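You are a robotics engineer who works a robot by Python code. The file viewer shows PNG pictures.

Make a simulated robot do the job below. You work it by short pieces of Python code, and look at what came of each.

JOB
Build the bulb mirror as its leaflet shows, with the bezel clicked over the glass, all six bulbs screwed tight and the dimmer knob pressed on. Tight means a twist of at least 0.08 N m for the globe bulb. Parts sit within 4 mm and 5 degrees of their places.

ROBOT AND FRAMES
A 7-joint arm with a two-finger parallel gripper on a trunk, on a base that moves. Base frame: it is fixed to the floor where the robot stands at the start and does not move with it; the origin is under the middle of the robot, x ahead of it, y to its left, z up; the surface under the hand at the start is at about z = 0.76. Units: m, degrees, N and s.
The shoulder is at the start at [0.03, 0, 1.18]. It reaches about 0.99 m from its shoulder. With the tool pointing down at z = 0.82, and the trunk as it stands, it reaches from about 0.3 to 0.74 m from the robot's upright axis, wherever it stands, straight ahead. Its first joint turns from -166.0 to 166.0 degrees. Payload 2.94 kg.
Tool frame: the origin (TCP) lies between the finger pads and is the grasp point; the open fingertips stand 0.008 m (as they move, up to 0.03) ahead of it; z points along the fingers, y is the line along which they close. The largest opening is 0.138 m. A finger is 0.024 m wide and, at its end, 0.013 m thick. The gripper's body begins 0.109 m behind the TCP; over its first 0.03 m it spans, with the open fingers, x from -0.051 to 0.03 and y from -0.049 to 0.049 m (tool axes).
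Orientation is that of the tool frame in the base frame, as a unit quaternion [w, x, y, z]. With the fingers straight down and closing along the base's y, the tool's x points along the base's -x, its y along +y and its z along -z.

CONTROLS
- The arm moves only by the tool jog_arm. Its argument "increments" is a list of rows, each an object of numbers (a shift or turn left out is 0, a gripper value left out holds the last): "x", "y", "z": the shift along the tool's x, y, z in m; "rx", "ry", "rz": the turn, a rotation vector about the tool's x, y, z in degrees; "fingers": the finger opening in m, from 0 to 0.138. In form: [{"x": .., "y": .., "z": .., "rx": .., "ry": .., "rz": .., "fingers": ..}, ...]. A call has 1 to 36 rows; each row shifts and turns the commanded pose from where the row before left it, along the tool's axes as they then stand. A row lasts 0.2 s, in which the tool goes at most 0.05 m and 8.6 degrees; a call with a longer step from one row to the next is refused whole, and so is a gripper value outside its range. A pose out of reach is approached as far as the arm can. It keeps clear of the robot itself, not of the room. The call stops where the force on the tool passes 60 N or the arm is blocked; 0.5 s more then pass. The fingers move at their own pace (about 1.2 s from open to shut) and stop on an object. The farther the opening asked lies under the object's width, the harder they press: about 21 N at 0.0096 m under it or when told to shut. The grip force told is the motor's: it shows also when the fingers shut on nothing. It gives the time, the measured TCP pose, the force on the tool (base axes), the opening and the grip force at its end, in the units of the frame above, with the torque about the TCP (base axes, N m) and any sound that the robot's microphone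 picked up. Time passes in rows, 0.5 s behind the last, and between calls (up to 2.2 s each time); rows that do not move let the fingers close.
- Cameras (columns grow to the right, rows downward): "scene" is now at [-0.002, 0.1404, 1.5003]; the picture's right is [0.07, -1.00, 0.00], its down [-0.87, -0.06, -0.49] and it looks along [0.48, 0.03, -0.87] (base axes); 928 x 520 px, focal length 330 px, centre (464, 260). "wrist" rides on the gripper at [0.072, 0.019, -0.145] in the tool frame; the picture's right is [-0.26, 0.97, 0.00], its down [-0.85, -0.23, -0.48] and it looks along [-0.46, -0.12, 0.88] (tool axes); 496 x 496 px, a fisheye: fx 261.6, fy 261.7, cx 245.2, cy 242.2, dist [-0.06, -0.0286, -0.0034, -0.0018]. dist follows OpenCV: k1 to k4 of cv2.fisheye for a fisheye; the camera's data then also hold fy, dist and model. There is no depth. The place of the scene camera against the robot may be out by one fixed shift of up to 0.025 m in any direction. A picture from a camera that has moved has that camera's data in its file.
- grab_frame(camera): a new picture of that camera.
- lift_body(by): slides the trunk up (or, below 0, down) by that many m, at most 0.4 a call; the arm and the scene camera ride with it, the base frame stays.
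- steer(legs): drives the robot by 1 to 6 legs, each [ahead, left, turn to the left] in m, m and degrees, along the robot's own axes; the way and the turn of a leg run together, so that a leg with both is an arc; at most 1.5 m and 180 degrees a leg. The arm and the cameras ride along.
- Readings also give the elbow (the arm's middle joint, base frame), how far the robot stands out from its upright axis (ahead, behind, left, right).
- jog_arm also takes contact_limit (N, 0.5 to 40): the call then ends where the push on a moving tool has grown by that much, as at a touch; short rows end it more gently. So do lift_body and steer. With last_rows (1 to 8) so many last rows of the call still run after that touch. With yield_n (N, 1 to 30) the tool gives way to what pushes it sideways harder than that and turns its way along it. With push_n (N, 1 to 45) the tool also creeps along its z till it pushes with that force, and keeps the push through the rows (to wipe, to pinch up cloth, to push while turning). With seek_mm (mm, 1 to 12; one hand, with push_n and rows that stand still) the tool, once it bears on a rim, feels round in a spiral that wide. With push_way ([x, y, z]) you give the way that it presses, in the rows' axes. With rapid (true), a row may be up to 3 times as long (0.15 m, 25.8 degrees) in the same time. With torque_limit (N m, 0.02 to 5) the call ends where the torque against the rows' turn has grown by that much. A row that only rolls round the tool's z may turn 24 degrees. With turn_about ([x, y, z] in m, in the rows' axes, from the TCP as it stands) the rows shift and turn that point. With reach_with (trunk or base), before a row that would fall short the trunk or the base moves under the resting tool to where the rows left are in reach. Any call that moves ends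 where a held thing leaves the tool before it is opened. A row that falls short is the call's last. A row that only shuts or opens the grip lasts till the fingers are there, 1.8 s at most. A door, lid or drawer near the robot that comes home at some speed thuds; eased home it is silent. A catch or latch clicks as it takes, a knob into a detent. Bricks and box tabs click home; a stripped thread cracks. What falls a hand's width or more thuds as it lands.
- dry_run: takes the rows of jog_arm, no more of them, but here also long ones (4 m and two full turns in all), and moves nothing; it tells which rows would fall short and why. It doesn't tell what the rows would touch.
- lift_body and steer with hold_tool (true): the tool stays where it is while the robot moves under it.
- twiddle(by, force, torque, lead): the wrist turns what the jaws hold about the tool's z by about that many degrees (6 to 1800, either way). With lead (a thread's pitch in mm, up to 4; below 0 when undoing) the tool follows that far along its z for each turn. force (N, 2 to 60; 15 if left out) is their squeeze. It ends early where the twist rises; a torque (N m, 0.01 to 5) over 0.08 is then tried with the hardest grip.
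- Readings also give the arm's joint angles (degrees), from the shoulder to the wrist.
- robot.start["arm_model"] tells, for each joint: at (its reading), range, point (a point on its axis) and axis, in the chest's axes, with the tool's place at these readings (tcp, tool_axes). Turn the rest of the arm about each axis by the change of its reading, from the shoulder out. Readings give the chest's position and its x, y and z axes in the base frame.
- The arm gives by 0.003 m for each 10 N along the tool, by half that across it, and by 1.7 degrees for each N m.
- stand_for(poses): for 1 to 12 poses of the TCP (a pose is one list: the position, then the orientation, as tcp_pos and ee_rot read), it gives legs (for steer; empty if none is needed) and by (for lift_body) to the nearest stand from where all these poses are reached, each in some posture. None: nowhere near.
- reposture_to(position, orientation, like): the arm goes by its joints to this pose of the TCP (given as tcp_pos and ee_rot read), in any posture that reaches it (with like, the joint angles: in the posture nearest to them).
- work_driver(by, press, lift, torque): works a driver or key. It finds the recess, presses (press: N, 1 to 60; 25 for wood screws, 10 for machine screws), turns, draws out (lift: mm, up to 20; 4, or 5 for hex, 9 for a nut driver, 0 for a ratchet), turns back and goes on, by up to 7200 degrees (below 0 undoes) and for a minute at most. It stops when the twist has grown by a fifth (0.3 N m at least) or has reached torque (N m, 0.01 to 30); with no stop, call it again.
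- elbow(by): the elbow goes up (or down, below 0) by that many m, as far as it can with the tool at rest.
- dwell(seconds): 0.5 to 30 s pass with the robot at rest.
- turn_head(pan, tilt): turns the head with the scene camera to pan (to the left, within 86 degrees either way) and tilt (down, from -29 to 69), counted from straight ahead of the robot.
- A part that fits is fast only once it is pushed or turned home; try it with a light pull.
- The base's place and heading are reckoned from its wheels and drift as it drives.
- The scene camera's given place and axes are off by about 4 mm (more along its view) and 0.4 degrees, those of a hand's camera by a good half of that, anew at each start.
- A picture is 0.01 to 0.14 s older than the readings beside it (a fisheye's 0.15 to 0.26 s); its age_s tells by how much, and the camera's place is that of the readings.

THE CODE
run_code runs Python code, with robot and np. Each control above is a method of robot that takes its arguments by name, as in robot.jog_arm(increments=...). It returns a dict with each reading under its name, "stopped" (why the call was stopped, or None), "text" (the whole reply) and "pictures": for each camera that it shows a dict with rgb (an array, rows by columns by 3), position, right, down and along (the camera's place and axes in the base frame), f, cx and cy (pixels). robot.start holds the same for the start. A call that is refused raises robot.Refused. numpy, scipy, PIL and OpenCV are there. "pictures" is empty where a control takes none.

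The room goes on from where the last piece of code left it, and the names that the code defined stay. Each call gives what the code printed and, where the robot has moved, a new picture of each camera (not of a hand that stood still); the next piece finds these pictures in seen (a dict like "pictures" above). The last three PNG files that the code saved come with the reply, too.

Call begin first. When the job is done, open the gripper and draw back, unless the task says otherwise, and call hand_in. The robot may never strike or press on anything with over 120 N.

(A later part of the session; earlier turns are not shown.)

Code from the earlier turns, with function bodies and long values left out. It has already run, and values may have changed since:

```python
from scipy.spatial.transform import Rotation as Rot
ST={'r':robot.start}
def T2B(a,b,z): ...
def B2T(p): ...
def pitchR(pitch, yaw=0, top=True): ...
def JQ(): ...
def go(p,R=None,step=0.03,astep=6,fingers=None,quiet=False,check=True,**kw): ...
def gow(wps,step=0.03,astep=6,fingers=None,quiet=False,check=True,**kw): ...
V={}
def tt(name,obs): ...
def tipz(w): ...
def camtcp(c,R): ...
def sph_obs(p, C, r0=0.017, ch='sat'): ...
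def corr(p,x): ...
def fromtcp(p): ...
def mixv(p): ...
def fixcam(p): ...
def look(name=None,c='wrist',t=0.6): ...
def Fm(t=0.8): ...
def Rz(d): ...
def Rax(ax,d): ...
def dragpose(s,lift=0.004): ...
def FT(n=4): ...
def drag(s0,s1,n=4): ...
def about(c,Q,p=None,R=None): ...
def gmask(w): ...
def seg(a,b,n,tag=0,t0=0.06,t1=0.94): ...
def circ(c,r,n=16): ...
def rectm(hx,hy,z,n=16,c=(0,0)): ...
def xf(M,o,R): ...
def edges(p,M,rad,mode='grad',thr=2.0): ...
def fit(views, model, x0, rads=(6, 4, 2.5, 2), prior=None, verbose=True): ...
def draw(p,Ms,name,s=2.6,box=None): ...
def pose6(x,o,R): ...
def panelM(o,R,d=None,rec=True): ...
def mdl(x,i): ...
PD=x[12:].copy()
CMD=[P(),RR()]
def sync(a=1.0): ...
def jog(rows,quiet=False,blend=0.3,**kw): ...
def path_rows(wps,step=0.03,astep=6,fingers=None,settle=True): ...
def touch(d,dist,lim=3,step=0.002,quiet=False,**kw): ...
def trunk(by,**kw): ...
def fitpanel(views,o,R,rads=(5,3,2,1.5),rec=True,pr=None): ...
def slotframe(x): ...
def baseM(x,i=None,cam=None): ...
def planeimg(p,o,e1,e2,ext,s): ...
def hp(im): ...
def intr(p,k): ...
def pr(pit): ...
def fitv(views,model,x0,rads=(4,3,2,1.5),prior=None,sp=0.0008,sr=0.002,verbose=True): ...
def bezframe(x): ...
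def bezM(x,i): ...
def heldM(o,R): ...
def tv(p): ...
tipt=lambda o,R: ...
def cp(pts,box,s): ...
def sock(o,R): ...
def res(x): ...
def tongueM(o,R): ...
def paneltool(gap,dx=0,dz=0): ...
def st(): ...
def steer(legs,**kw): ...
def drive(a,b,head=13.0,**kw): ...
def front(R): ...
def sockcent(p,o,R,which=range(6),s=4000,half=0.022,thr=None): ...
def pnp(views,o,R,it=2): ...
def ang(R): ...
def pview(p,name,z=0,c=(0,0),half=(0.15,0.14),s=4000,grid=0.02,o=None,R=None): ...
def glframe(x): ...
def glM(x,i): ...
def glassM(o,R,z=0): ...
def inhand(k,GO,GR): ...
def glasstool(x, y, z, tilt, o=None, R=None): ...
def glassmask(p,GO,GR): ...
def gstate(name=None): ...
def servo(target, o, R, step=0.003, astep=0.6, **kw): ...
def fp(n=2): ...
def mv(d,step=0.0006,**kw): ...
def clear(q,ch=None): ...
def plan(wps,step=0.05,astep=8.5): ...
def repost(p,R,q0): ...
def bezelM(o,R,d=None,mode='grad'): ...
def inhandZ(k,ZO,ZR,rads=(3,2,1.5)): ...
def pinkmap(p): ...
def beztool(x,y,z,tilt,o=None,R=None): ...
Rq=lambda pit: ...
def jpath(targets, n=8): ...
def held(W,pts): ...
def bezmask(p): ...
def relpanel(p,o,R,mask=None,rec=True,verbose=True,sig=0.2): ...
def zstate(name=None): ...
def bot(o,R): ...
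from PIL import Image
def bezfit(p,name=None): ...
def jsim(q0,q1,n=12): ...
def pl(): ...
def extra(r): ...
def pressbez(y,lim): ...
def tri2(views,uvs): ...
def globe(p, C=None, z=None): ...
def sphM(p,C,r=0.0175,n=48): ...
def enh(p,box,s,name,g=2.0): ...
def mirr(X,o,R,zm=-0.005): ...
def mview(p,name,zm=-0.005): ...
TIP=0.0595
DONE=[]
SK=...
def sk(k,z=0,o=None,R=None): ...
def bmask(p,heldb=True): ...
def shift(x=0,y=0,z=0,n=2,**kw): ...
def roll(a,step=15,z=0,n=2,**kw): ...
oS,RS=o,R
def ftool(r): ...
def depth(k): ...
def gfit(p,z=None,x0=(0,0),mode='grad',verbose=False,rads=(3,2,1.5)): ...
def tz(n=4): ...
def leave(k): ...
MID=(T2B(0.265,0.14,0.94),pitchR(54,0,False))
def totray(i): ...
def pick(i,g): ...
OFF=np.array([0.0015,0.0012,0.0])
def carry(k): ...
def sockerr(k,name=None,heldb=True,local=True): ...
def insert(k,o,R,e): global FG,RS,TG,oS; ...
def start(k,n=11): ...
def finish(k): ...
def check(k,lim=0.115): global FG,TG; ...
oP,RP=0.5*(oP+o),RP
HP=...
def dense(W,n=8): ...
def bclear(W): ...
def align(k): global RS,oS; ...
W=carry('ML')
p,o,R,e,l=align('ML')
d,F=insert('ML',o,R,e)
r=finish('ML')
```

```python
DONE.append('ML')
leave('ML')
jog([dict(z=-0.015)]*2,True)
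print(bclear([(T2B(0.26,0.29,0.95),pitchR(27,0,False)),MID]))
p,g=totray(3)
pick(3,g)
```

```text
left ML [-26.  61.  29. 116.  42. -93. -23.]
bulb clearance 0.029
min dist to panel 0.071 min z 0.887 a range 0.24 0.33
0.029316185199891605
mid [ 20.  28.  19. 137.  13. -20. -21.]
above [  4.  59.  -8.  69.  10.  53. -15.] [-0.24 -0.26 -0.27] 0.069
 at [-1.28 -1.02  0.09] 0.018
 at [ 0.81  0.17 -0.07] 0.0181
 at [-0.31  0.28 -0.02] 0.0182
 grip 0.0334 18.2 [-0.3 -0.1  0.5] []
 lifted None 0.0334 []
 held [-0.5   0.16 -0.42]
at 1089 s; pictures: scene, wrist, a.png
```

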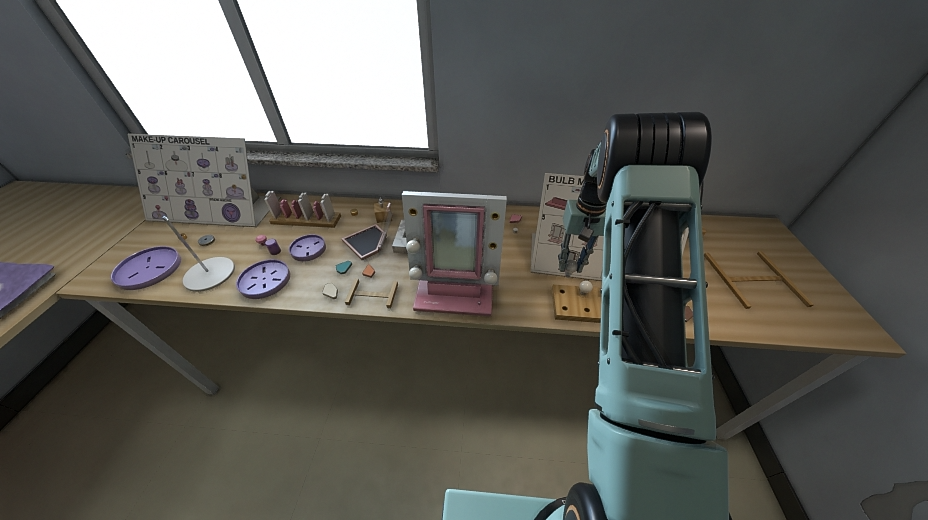

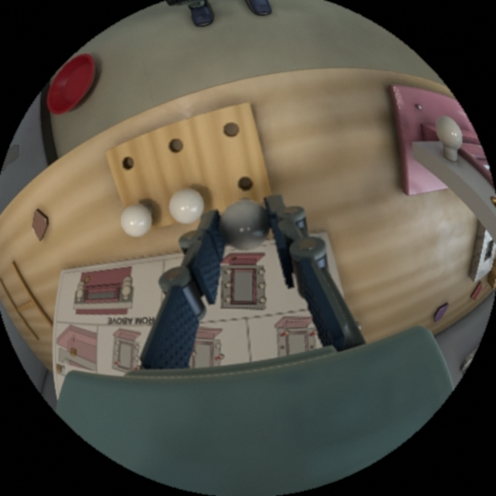

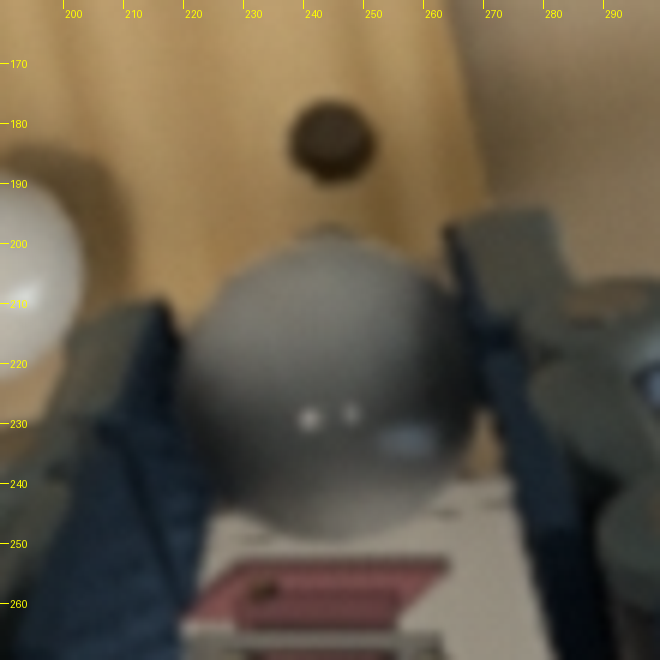

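```python
W=carry('MR'); assert bclear(W)>0.015
gow(W,0.03,6,quiet=True)
p,o,R,e,l=align('MR'); draw(p,panelM(o,R,rec=False),'a.png',2.2);
```

```text
min dist to panel 0.033 min z 0.867 a range 0.25 0.37
[  8.  33.  -2. 112.  14.  17. -23.] 0.0002 elb [0.01 0.12 1.46] wr [0.23 0.08 1.19] {'upper': 0.425, 'fore': 0.172, 'wrist': 0.124, 'cam': 0.178}
[ 21.  28.  20. 137.  15. -20. -23.] 0.0001 elb [-0.03  0.1   1.48] wr [0.11 0.14 1.16] {'upper': 0.528, 'fore': 0.242, 'wrist': 0.15, 'cam': 0.242}
[  8.  45.  25. 144.  16. -73. -17.] 0.0036 elb [0.06 0.13 1.41] wr [0.04 0.23 1.07] {'upper': 0.438, 'fore': 0.302, 'wrist': 0.163, 'cam': 0.258}
[  1.  58.  23. 138.  14. -98. -15.] 0.0001 elb [0.1  0.16 1.34] wr [0.03 0.27 1.01] {'upper': 0.354, 'fore': 0.316, 'wrist': 0.15, 'cam': 0.225}
every row is in reach
bulb clearance 0.048
min dist to panel 0.033 min z 0.843 a range 0.25 0.4
MR socket in tool [-0.7  2.8 85.8] local [-0.9  2.6 85.8] axis [ 0.22 -0.33] panel [0.4    0.3626 0.9461] tilt 10.39 yaw -1.44 roll -0.12 J [  2.  59.  23. 136.  14. -96. -16.]
MR socket in tool [ 0.8  0.4 83.6] local [ 0.7  0.3 83.6] axis [0.37 0.36] panel [0.3987 0.3623 0.9466] tilt 10.45 yaw -1.41 roll 0.05 J [-22.  55.   2. 135.  23. -90. -72.]
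MR socket in tool [ 0.6 -0.4 89.1] local [-1.7  0.4 89.1] axis [-0.96 -0.32] panel [0.4022 0.364  0.9469] tilt 10.38 yaw -0.27 roll -0.01 J [ -43.   58.  -18.  135.   29.  -82. -131.]
MR socket in tool [-0.3  0.8 83.9] local [-0.5  0.9 83.9] axis [-0.31  0.53] panel [0.3989 0.3633 0.9464] tilt 10.34 yaw -1.48 roll -0.11 J [ -43.   58.  -18.  135.   29.  -82. -131.]
at 1101 s; pictures: scene, wrist, a.png
```

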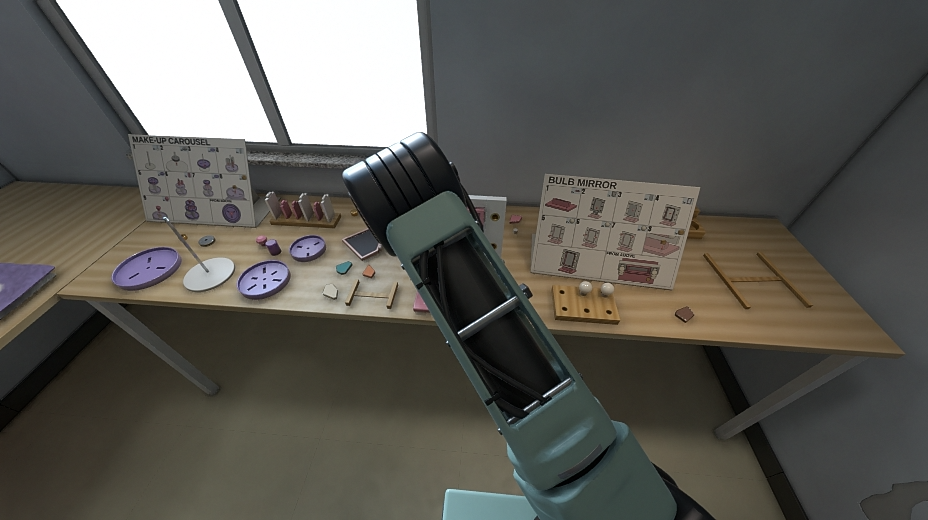

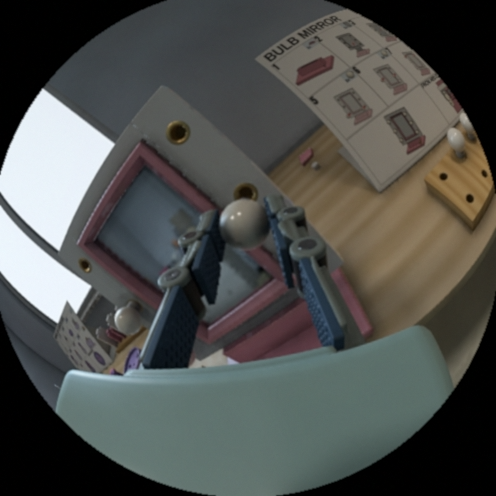

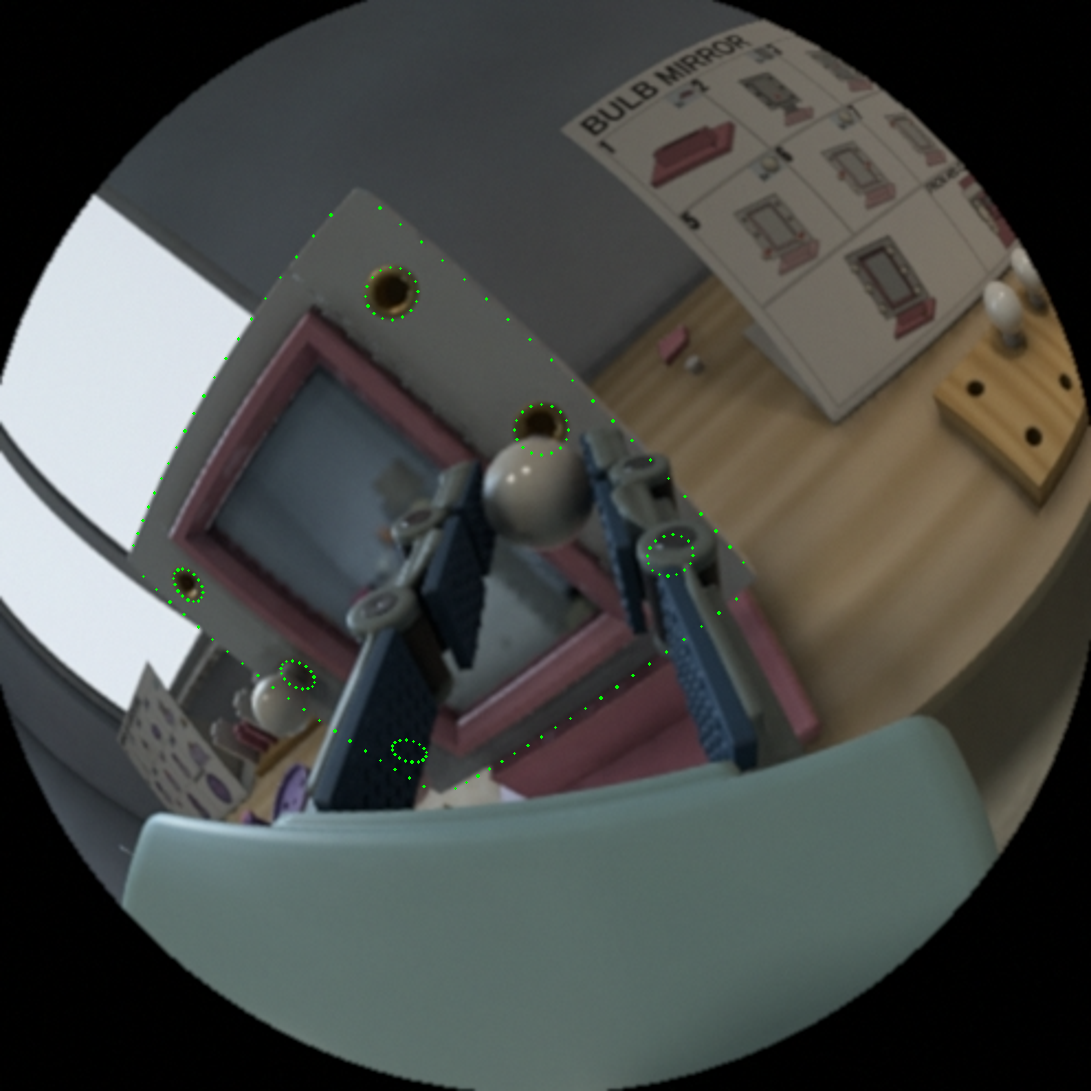

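```python
shift(-0.0001,0.0007,0,1)
d,F=insert('MR',o,R,e); ok=False
if d>4.5: ok=start('MR')
```

```text
MR socket in tool [ 1.1  0.  58.9] local [ 0.9 -0.2 58.9] axis [-2.13  1.89] panel [0.3959 0.3624 0.9476] tilt 12.54 yaw -1.48 roll 0.09 J [ -42.   59.  -19.  132.   27.  -80. -131.]
(np.float64(7.4), [-0.5, -0.3, 0.0], [])
(np.float64(7.3), [-0.4, 0.1, -0.3], [])
(np.float64(8.9), [1.1, -0.7, -0.8], [])
(np.float64(9.3), [0.0, -1.9, -1.3], [])
(np.float64(9.4), [-0.5, -0.5, -2.1], [])
30 depth 7.8 [-0.4  0.8 -2.6] [-0.08  0.02  0.01] -108.2  
60 depth 8.0 [ 0.2  0.5 -2.5] [-0.15  0.07  0.03] -84.9  
90 depth 8.3 [ 0.8  1.1 -2.8] [-0.1   0.08 -0.01] -62.0  
120 depth 10.8 [ 1.4  0.7 -2.4] [ 0.01  0.06 -0.01] -39.5  
150 depth 11.1 [ 1.3  0.8 -2.5] [ 0.1  -0.02 -0.02] -16.6  
180 depth 11.3 [ 1.6 -0.6 -2.7] [0.05 0.03 0.04] 4.3  
210 depth 9.7 [ 2.2  0.2 -2.9] [ 0.06 -0.02  0.02] 24.3  
240 depth 9.9 [ 0.6 -0.  -3.9] [ 0.22 -0.02 -0.02] 43.9  
270 depth 10.1 [ 1.9 -0.9 -3.5] [ 0.02 -0.01 -0.  ] 62.1  
300 depth 11.6 [ 1.  -1.  -3.3] [ 0.01 -0.05 -0.01] 80.2  
330 depth 11.9 [ 0.8 -1.4 -3.7] [-0.04  0.02  0.02] 101.1  
pull 4.2 depth 8.4 [-0.5 -0.4  1.2] True
[-0.1 -0.4  0.4]
at 1138 s; pictures: scene, wrist
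```

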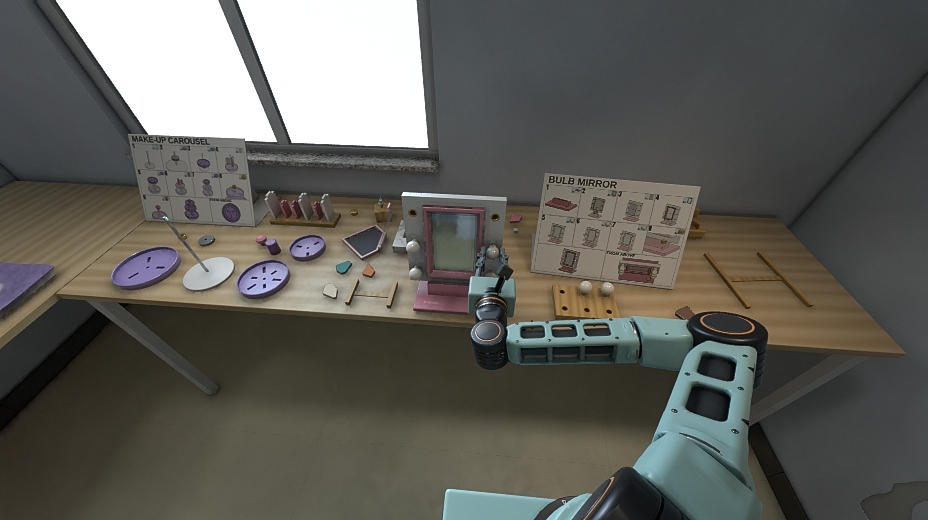

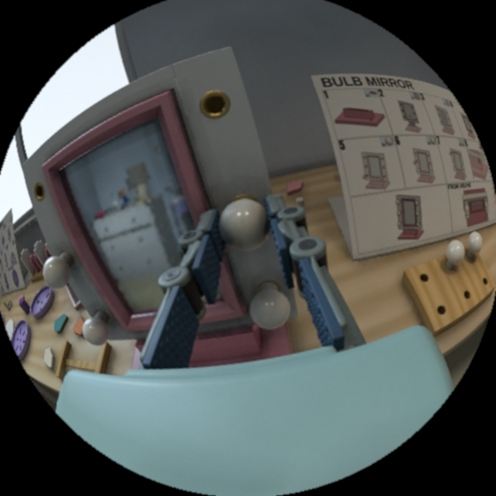

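```python
for i in range(4):
    r=shift(0,0,0.0005,3); F,T=ftool(r); print(round(depth('MR'),1),F.round(1))
    if F[2]<-0.4: break
r=finish('MR')
if 'torque asked' in (r['stopped'] or ''): check('MR')
```

```text
10.5 [ 0.5  0.  -0.3]
10.5 [ 0.4 -0.2  0.2]
11.1 [ 0.7 -0.5 -0.6]
[ 0.43 -0.08  0.03] in panel axes [-0.09  0.42 -0.  ] [ 46. 103.  64. 130. -17. -88. 101.]
[ 0.66 -0.29 -0.04] in panel axes [-0.66 -0.29 -0.  ] [ 25.  74.  45. 130.  -0. -94.  46.]
[ 0.14 -0.44 -0.06] in panel axes [ 0.44 -0.13 -0.  ] [ -1.  59.  19. 130.  13. -90. -14.]
twiddle: the twist at the wrist rose to the torque asked for 555.0 5 [] depth 11.6 -> 15.0
MR socket in tool [ 1.2  0.3 46.3] local [ 1.2  0.3 46.3] axis [-0.09  0.13] panel [0.4001 0.3637 0.9475] tilt 10.22 yaw -1.04 roll -0.22 J [ 37.  88.  56. 129. -10. -91.  91.]
globe [0.53 0.08 0.08]
grip 0.0345 19.2 [ 0.1  0.2 -0.1] [-0.01  -0.013  0.009]
0.5 [-0.1  0.   0. ] [-0.029 -0.009 -0.11 ] []
1.0 [ 0.2 -0.2 -0.3] [-0.041 -0.006 -0.136] []
at 1201 s; pictures: scene, wrist
```

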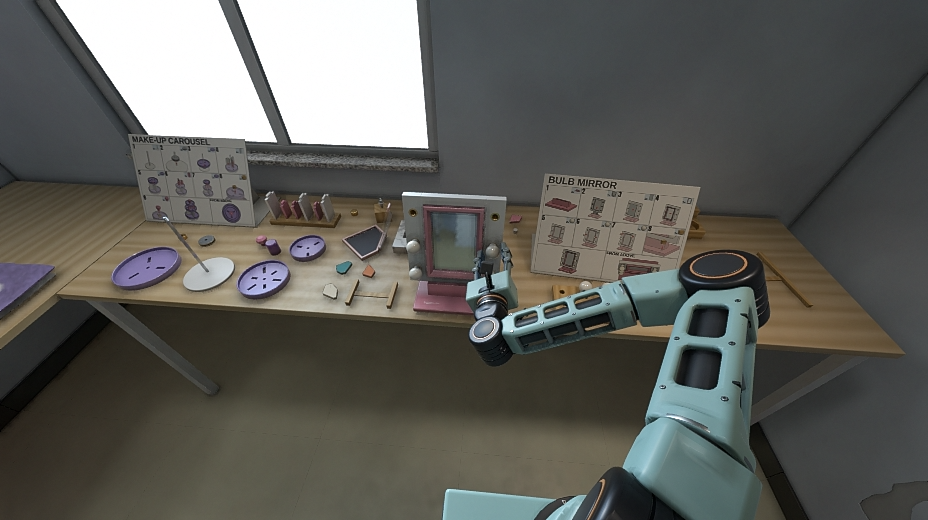

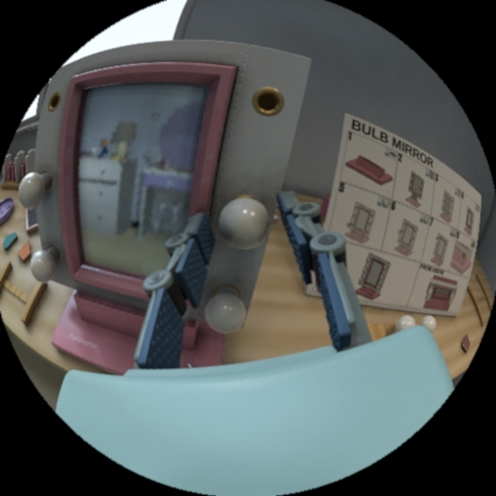

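```python
DONE.append('MR')
leave('MR')
jog([dict(z=-0.01)]*2,True)
assert bclear([(T2B(0.26,0.29,0.95),pitchR(27,0,False)),MID])>0.015
p,g=totray(4)
pick(4,g)
```

```text
left MR [ -5.  57.  18. 138.  17. -98. -10.]
bulb clearance 0.015
min dist to panel 0.062 min z 0.887 a range 0.24 0.34
Traceback (most recent call last):
  File "code131", line 4, in <module>
    assert bclear([(T2B(0.26,0.29,0.95),pitchR(27,0,False)),MID])>0.015
           ^^^^^^^^^^^^^^^^^^^^^^^^^^^^^^^^^^^^^^^^^^^^^^^^^^^^^^^^^^^^
AssertionError
at 1205 s; pictures: scene, wrist
```

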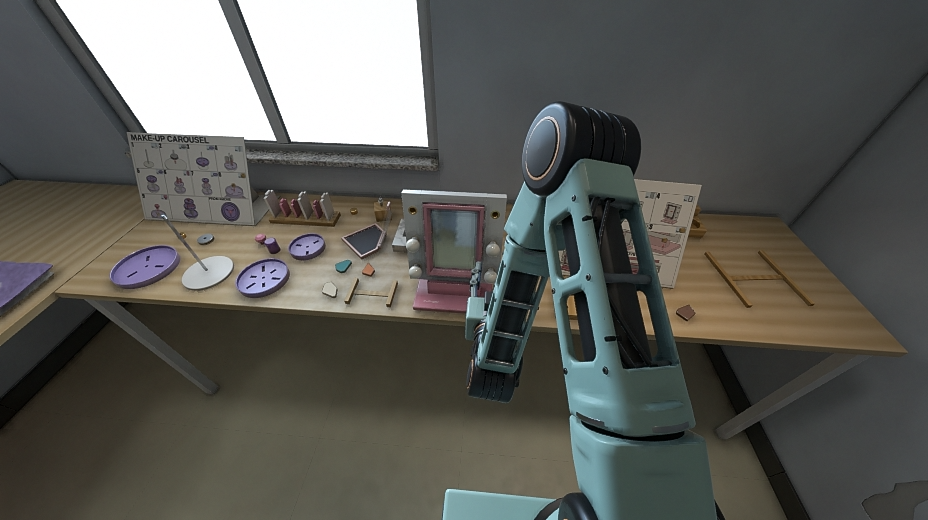

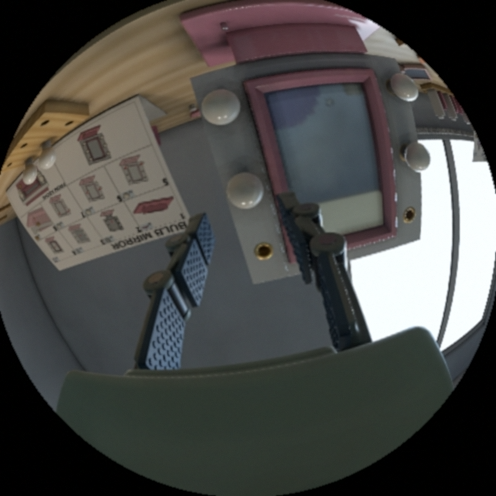

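```python
p,g=totray(4)
pick(4,g)
W=carry('TL'); bclear(W)
```

```text
mid [ 20.  27.  19. 137.  15. -19. -22.]
above [  9.  60.  -9.  66.  10.  55. -20.] [-1.48 -1.16 -0.38] 0.0708
 at [ 0.51  0.48 -0.06] 0.0173
 at [-0.91  0.49  0.04] 0.0185
 at [ 0.06 -0.63  0.  ] 0.0183
 grip 0.0336 18.0 [-0.2 -0.4 -0. ] []
 lifted None 0.0336 []
 held [ 0.31  0.11 -0.39]
min dist to panel 0.034 min z 0.867 a range 0.24 0.38
[  7.  33.  -3. 113.  15.  17. -24.] 0.0002 elb [0.   0.13 1.46] wr [0.23 0.08 1.19] {'upper': 0.425, 'fore': 0.204, 'wrist': 0.146, 'cam': 0.209}
[ 22.  27.  21. 137.  16. -19. -24.] 0.0002 elb [-0.04  0.1   1.48] wr [0.11 0.14 1.16] {'upper': 0.527, 'fore': 0.242, 'wrist': 0.15, 'cam': 0.242}
[ -4.  45.  28. 143.  30. -76. -17.] 0.0032 elb [0.06 0.19 1.4 ] wr [0.02 0.3  1.07] {'upper': 0.427, 'fore': 0.302, 'wrist': 0.166, 'cam': 0.271}
[-19.  44.  35. 130.  46. -89. -24.] 0.0001 elb [0.04 0.26 1.41] wr [0.02 0.43 1.1 ] {'upper': 0.433, 'fore': 0.352, 'wrist': 0.184, 'cam': 0.26}
[-21.  48.  34. 120.  45. -85. -29.] 0.0 elb [0.05 0.28 1.39] wr [0.05 0.47 1.1 ] {'upper': 0.425, 'fore': 0.322, 'wrist': 0.15, 'cam': 0.225}
every row is in reach
bulb clearance 0.041
min dist to panel 0.034 min z 0.843 a range 0.24 0.4
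at 1223 s; pictures: scene, wrist, a.png
```

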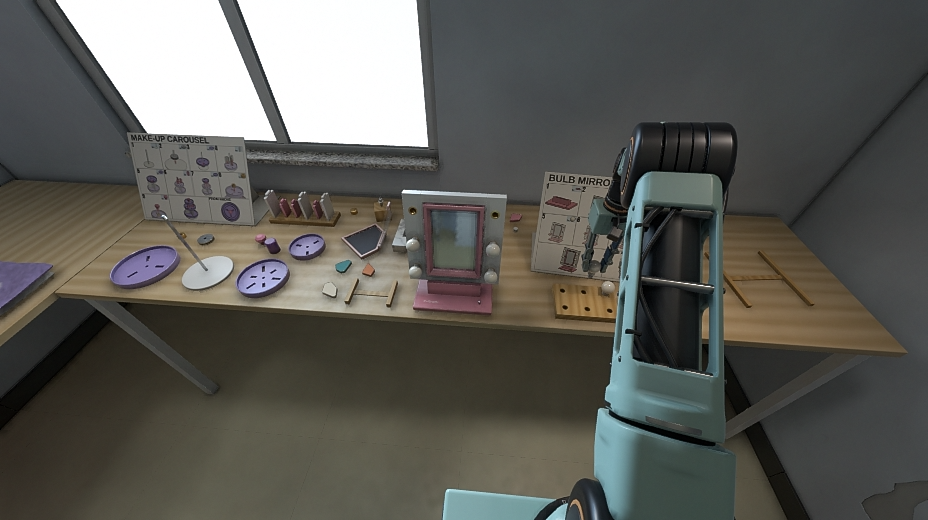

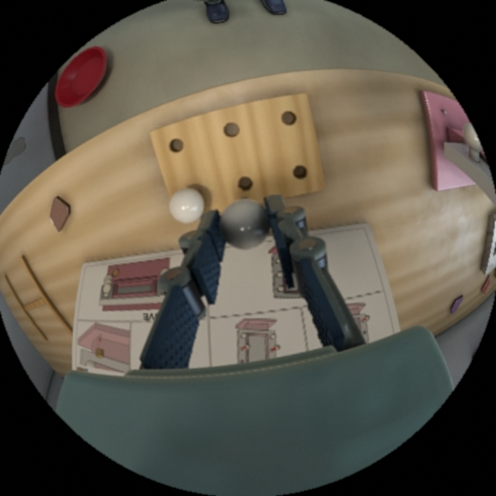

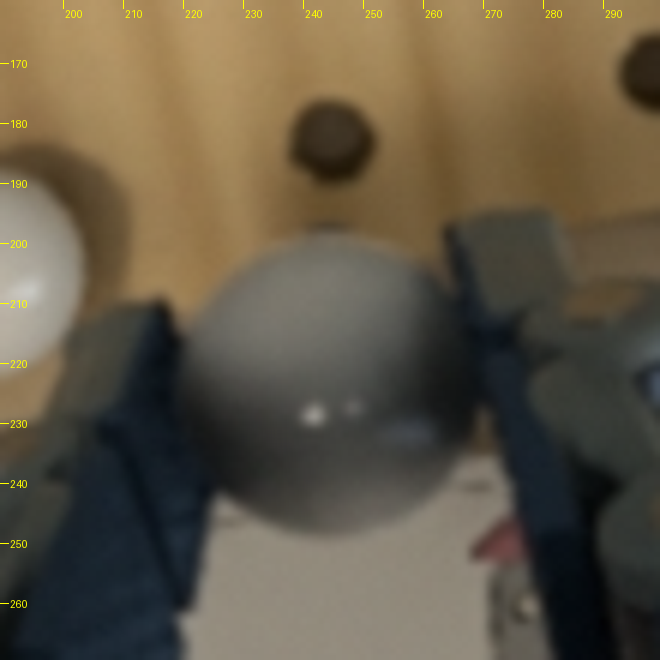

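```python
def align(k,rolls=(-68,-68)):
    global oS,RS
    oS,RS=oP+RP@OFF*0.5,RP
    go(sk(k,TIP+0.030)+RP@OFF*0.5,front(RP),0.01,quiet=True); jog([dict()]*2,True,blend=0)
    p,o,R,e,l=sockerr(k); oS,RS=o,R
    m=0.5*(e+l); shift(m[0],m[1],e[2]-TIP-0.027,2)
    p,o,R,e,l=sockerr(k); oS,RS=o,R
    for a in rolls:
        roll(a); p,o,R,e,l=sockerr(k)
    return p,o,R,e,l
gow(W,0.03,6,quiet=True)
p,o,R,e,l=align('TL'); draw(p,panelM(o,R,rec=False),'a.png',2.2);
```

```text
TL socket in tool [ 3.6  2.3 82.9] local [ 3.5  1.8 82.9] axis [-0.1   1.37] panel [0.3965 0.3629 0.9447] tilt 9.99 yaw 0.59 roll -0.31 J [-20.  49.  34. 118.  44. -84. -30.]
TL socket in tool [-0.1  0.4 86.2] local [-0.1 -0.2 86.2] axis [-0.16  1.44] panel [0.397  0.3628 0.9443] tilt 10.01 yaw 0.59 roll -0.21 J [-21.  50.  34. 118.  44. -85. -30.]
TL socket in tool [ 1.3 -2.2 89. ] local [ 0.7 -2.2 88.9] axis [-1.19  1.84] panel [0.3977 0.3599 0.946 ] tilt 11.34 yaw 0.62 roll 0.06 J [-32.  46.  20. 118.  49. -78. -91.]
TL socket in tool [ 2.3 -1.5 92.1] local [ 2.3 -1.6 92.1] axis [-2.42  1.44] panel [0.3947 0.3618 0.9473] tilt 12.93 yaw -0.59 roll -0.09 J [ -43.   44.    7.  118.   52.  -72. -154.]
at 1236 s; pictures: scene, wrist, a.png
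```

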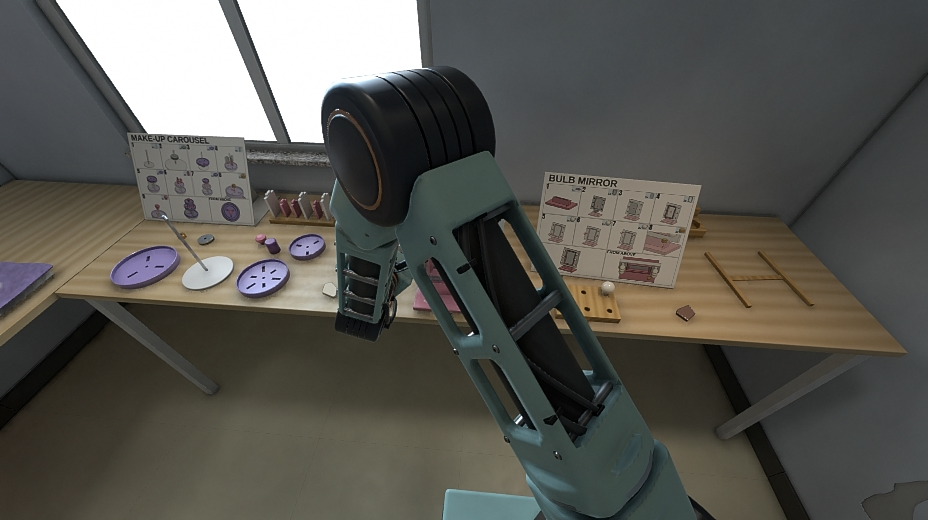

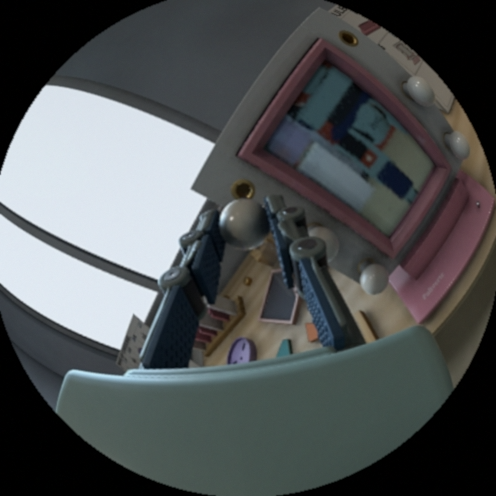

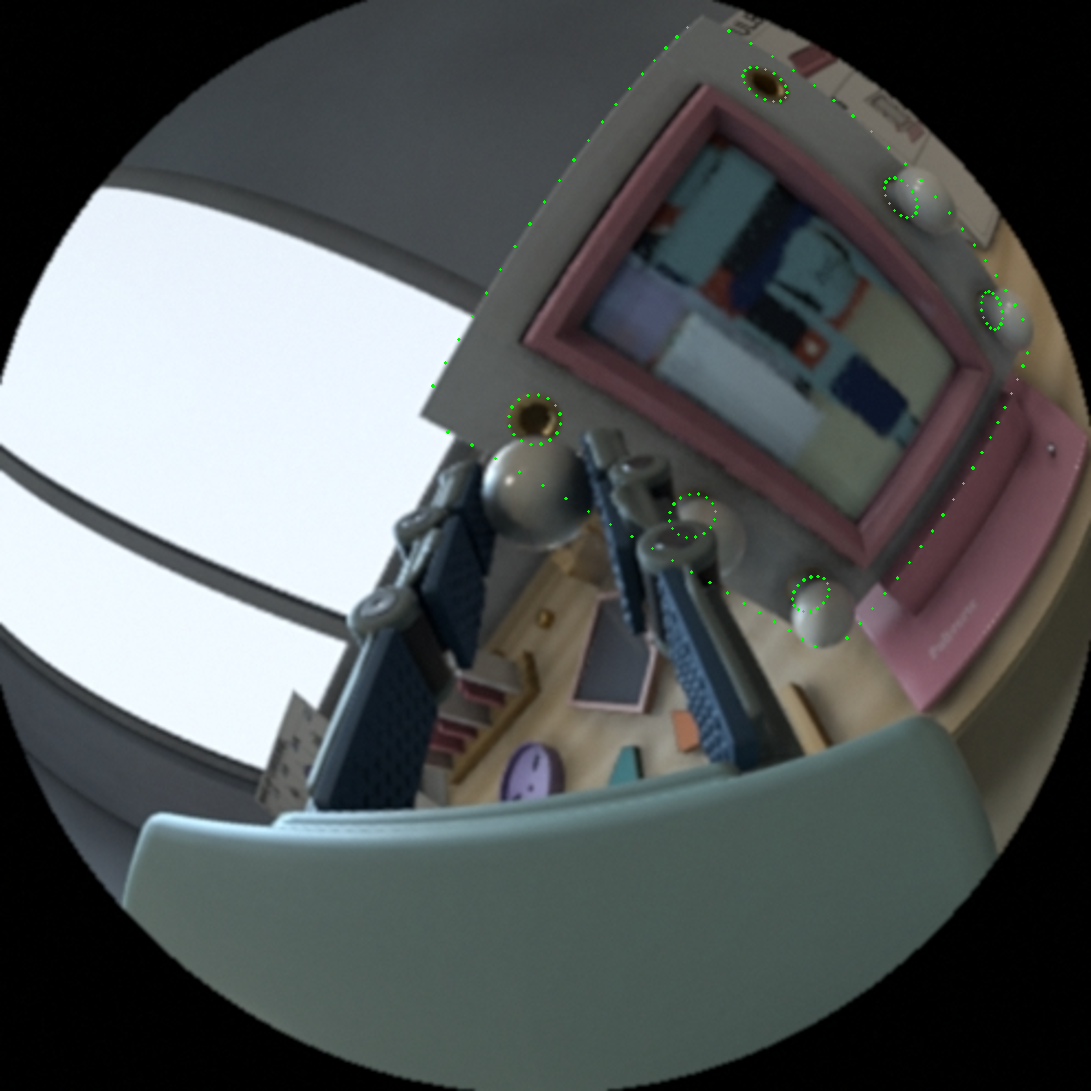

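```python
# calibrate bezel ridge and outer edge in the panel frame from earlier good views
cv=[]
for n in ('z8','z9','c1','e1','c3','d1'):
    p=V[n]; sav=list(DONE); DONE[:]=['BL','BR'] if n=='e1' else []
    o,R=relpanel(p,oP,RP,bmask(p,n in('c1','c3','d1')),rec=False,sig=0.15,verbose=False); cv.append((p,o,R)); DONE[:]=sav; print(n,B2T(o),ang(R))
def bzM(o,R,d): return [(xf(rectm(d[0],d[1],d[2],16,(0,d[6])),o,R),'grad'),(xf(rectm(d[3],d[4],d[5],16,(0,d[6])),o,R),'chroma')]
BD=fit([c[0] for c in cv],lambda x,i:bzM(cv[i][1],cv[i][2],x),[0.0657,0.0995,0.009,0.075,0.108,0.005,0.0],(2,1.5,1.2)); print(BD)
def fullM(p,o,R):
    hx,hy,sx,sy,s0,sr=PD
    L=[(xf(rectm(hx,hy,0,20),o,R),'grad')]+bzM(o,R,BD)
    free=[k for k in SK if k not in DONE]
    if free: L.append((xf(np.vstack([circ((np.sign(SK[k][0])*sx,s0+np.sign(SK[k][1])*sy,0),sr) for k in free]),o,R),'chroma'))
    return L
def sockerr(k,name=None,heldb=True,local=True,p=None):
    p=look(name) if p is None else p; p['mask']=bmask(p,heldb)
    md=lambda x,i:fullM(p,*pose6(x,oP,RP))
    pr=lambda x:np.r_[x[3:]*5/np.radians(0.03)*0.5]
    x=fit([p],md,np.zeros(6),(4,3,2,1.5,1.2),prior=pr,verbose=False); o,R=pose6(x,oP,RP)
    S=sk(k,0,o,R); e=p['R'].T@(S-p['tcp']); out=e.copy()
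    if local:
        def md(x,i): return [(xf(circ((x[0],x[1],0),PD[5]),S,R),'chroma')]
        x=fit([p],md,[0,0],(2,1.5,1.2),verbose=False); out=p['R'].T@(S+R@[x[0],x[1],0]-p['tcp'])
    a=np.degrees(p['R'].T@(-R[:,2]))[:2]
    print(k,'socket in tool',(e*1000).round(1),'local',(out*1000).round(1),'axis',a.round(2),'panel',B2T(o),ang(R),'J',JQ().round(0))
    return p,o,R,e,out
print(B2T(oP),ang(RP))
p,o,R,e,l=sockerr('TL'); draw(p,fullM(p,o,R),'a.png',2.4);
```

```text
z8 [0.3994 0.362  0.9455] tilt 9.99 yaw -0.93 roll -0.11
z9 [0.3989 0.3621 0.9451] tilt 10.07 yaw -1.03 roll -0.10
c1 [0.4005 0.3623 0.9444] tilt 9.96 yaw -1.01 roll -0.36
e1 [0.4012 0.3613 0.9468] tilt 9.95 yaw -1.35 roll -0.11
c3 [0.4014 0.3608 0.9468] tilt 9.86 yaw -1.09 roll -0.11
d1 [0.4005 0.3601 0.9471] tilt 9.73 yaw -1.21 roll -0.09
fit n 600 med res 0.24
[ 0.0659  0.0993  0.0083  0.0758  0.1097  0.0038 -0.0001]
[0.4003 0.3617 0.9461] tilt 9.96 yaw -1.08 roll -0.11
TL socket in tool [ 2.  -0.9 93.4] local [ 2.1 -1.7 93.4] axis [ 0.18 -0.15] panel [0.3993 0.362  0.9455] tilt 9.96 yaw -1.07 roll -0.11 J [ -43.   44.    7.  118.   52.  -72. -154.]
at 1236 s; pictures: scene, wrist, a.png
```

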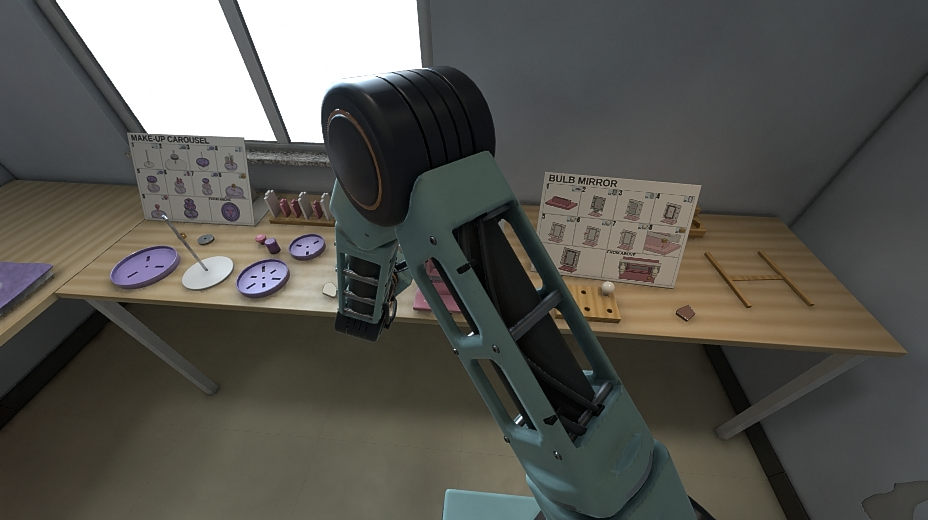

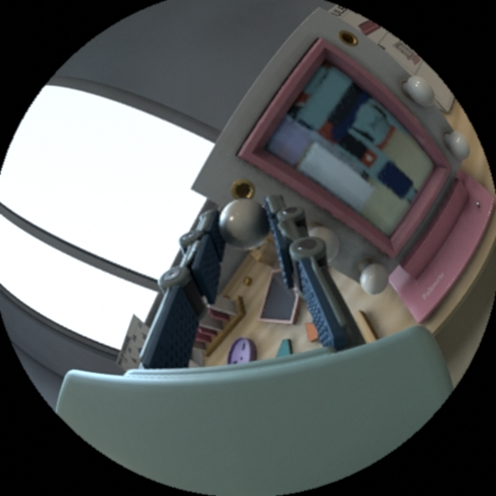

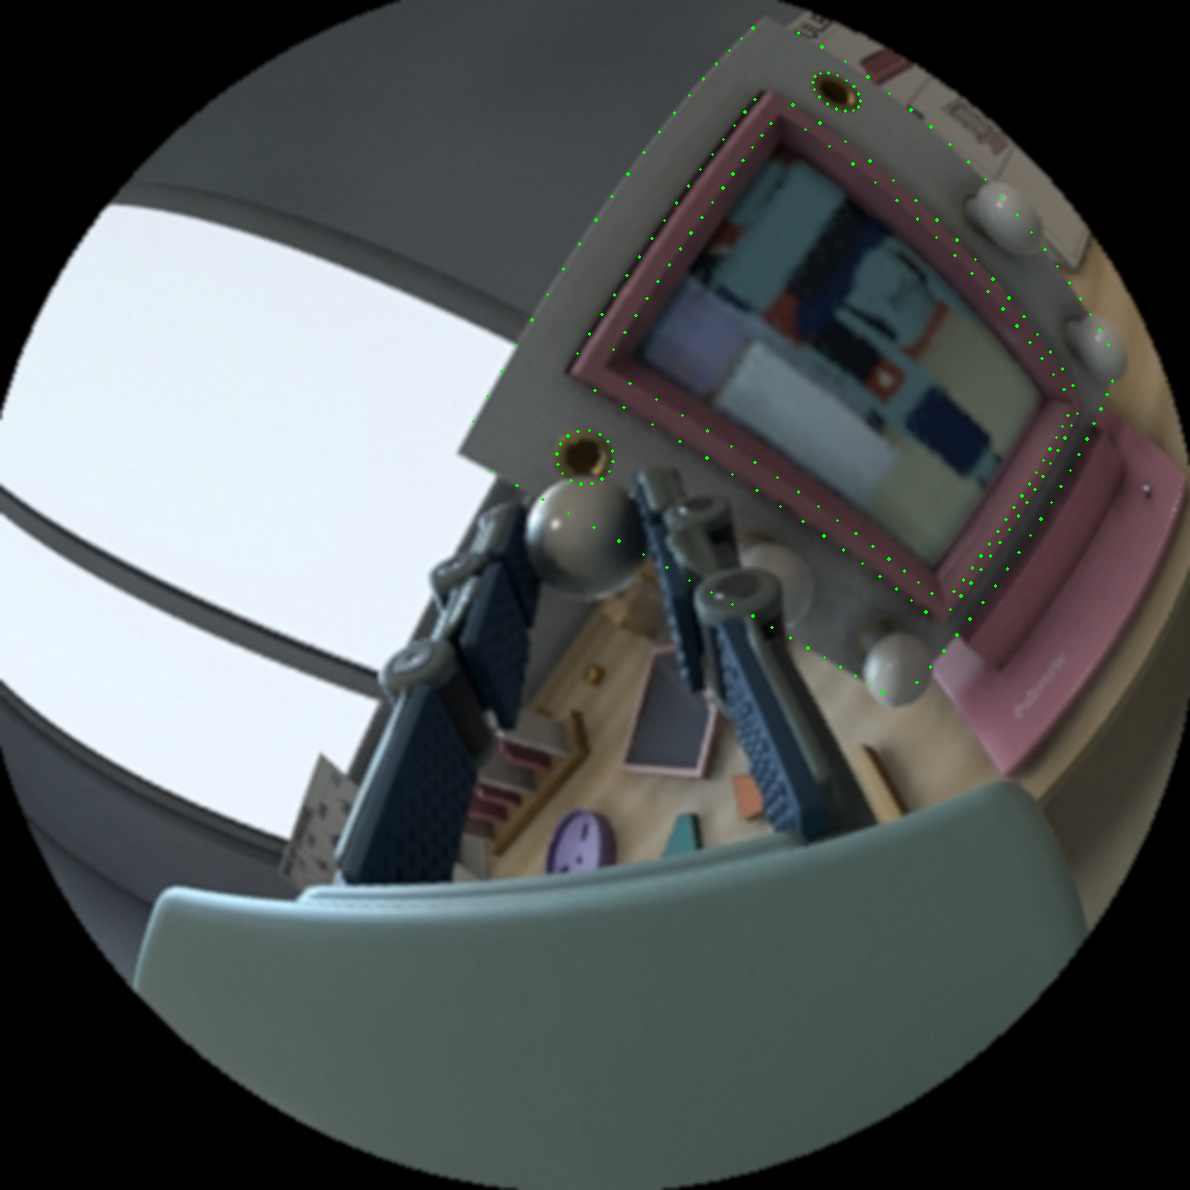

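```python
shift(l[0],l[1],0.006); p,o,R,e,l=sockerr('TL')
if np.hypot(*l[:2])>0.0005: shift(l[0]*0.8,l[1]*0.8); p,o,R,e,l=sockerr('TL')
def start(k,n=11,push=2.5,pull=0.8):
    tot=0; F=ftool(ST['r'])[0]
    for i in range(n):
        dz=0.0002+np.clip((F[2]+push)*0.00015,-0.0004,0.0003); lat=np.where(np.abs(F[:2])>1.0,F[:2]*0.0001,0)
        r=jog([dict(x=float(lat[0]),y=float(lat[1]),rz=10.0,z=float(dz/3))]+[dict(rz=10.0,z=float(dz/3))]*2+[dict()]*3,True,blend=0); F,T=ftool(r); tot+=30
        print(tot,'depth',round(depth(k),1),F.round(1),T.round(2),JQ()[6],r['stopped'] or '',extra(r) or '')
        if abs(T[2])>0.13 or np.hypot(*F[:2])>4 or abs(F[2])>7 or r['stopped']: return False
        if JQ()[6]>145: break
    for i in range(6):
        r=shift(0,0,-0.0005,3); F,T=ftool(r); print('ease',round(depth(k),1),F.round(1))
        if F[2]>-0.8: break
    return True
d,F=insert('TL',o,R,e); ok=False
if d>4.5: ok=start('TL')
```

```text
TL socket in tool [-0.2  1.1 87.7] local [-0.2  0.3 87.7] axis [ 0.18 -0.15] panel [0.3998 0.3615 0.9455] tilt 9.96 yaw -1.08 roll -0.11 J [ -43.   44.    7.  117.   52.  -71. -154.]
TL socket in tool [-0.7  1.5 62.1] local [ 0.1  0.2 62.1] axis [ 0.18 -0.14] panel [0.3999 0.3619 0.9456] tilt 9.96 yaw -1.07 roll -0.11 J [ -41.   45.    7.  114.   50.  -69. -155.]
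(np.float64(4.9), [-0.2, -0.2, -0.5], [])
(np.float64(4.6), [-0.5, -0.1, 0.1], [])
(np.float64(4.8), [-1.1, 0.0, 0.8], [])
(np.float64(6.9), [-1.2, 1.8, -0.5], [])
(np.float64(7.1), [-0.2, 1.0, -2.2], [])
30 depth 7.3 [ 0.4  1.  -2.8] [-0.12  0.01  0.02] -128.1  
60 depth 7.0 [ 0.7  1.  -3. ] [-0.02  0.02 -0.  ] -100.5  
90 depth 7.3 [ 1.   0.7 -2.9] [-0.1   0.01 -0.05] -73.6  
120 depth 7.3 [ 0.5  0.2 -2.1] [ 0. -0. -0.] -47.4  
150 depth 7.6 [ 0.9 -0.1 -2.4] [ 0.02 -0.01 -0.01] -21.9  
180 depth 7.6 [ 0.4 -0.1 -2.5] [-0.01  0.05 -0.02] 3.0  
210 depth 7.9 [ 0.5 -0.7 -2.9] [ 0.03  0.02 -0.03] 27.2  
240 depth 7.9 [ 1.6 -0.8 -1.3] [ 0.07  0.07 -0.  ] 49.9  
270 depth 8.0 [-0.2 -0.5 -1.8] [ 0.1  -0.01  0.03] 72.4  
300 depth 7.7 [-1.4  0.2 -2.8] [ 0.08 -0.09 -0.02] 92.9  
330 depth 7.7 [-0.6  0.4 -1.2] [-0.03  0.01  0.03] 113.2  
ease 7.6 [-0.3  0.7 -0.6]
at 1265 s; pictures: scene, wrist
```

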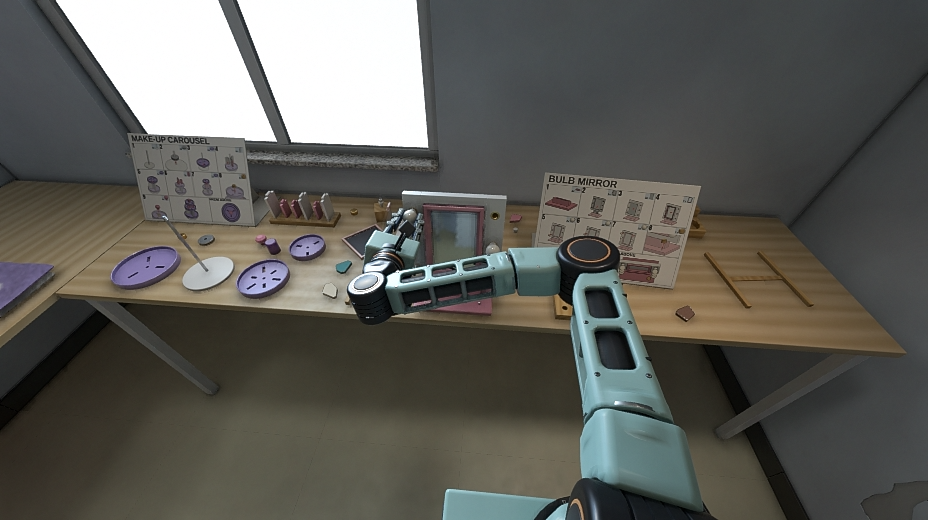

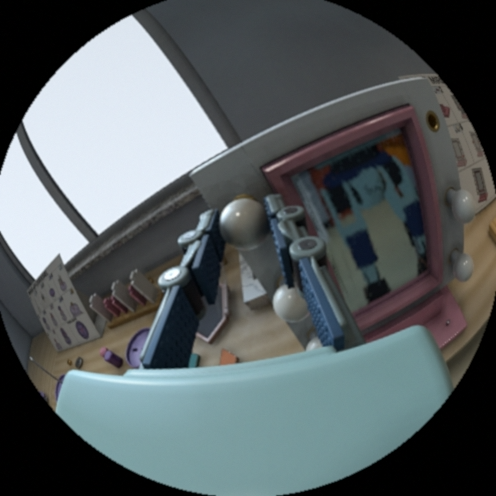

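```python
def gap(k):
    p=look(); p['mask']=bmask(p,True)
    md=lambda x,i:fullM(p,*pose6(x,oP,RP))
    x=fit([p],md,np.zeros(6),(4,3,2,1.5,1.2),prior=lambda x:np.r_[x[3]*5/np.radians(0.1),x[4]*5/np.radians(0.1),x[5]*5/np.radians(0.05)]*0.5,verbose=False); o,R=pose6(x,oP,RP)
    e=p['R'].T@(sk(k,0,o,R)-p['tcp']); print('socket in tool',(e*1000).round(1),ang(R)); return p
pa=gap('TL')
for i in range(5):
    r=shift(0,0,-0.0006,3); F,T=ftool(r); print(round(depth('TL'),1),F.round(1))
    if F[2]>1.2: break
pb=gap('TL')
back=(i+1)*0.0006
r=shift(0,0,back-0.0003,3); print(ftool(r)[0].round(1)); pc=gap('TL')
ims=[np.array(enh(q,(180,150,320,260),5,'t.png',1.3)) for q in (pa,pb)]
Image.fromarray(np.hstack(ims)).save('a.png')
```

```text
socket in tool [-0.2  0.6 49.4] tilt 10.89 yaw -0.53 roll -0.33
7.5 [-0.1  0.  -0.6]
7.5 [-0.6 -0.1  0.3]
7.4 [ 0.3 -0.2  0. ]
7.2 [ 0.4 -0.6 -0. ]
6.4 [ 0.4 -0.5  0.3]
socket in tool [-0.2  0.2 50.6] tilt 10.43 yaw -1.07 roll -0.23
[ 0.3  0.2 -0.8]
socket in tool [-0.5  0.1 50.8] tilt 10.73 yaw -1.07 roll -0.12
at 1272 s; pictures: scene, wrist, t.png, a.png
```

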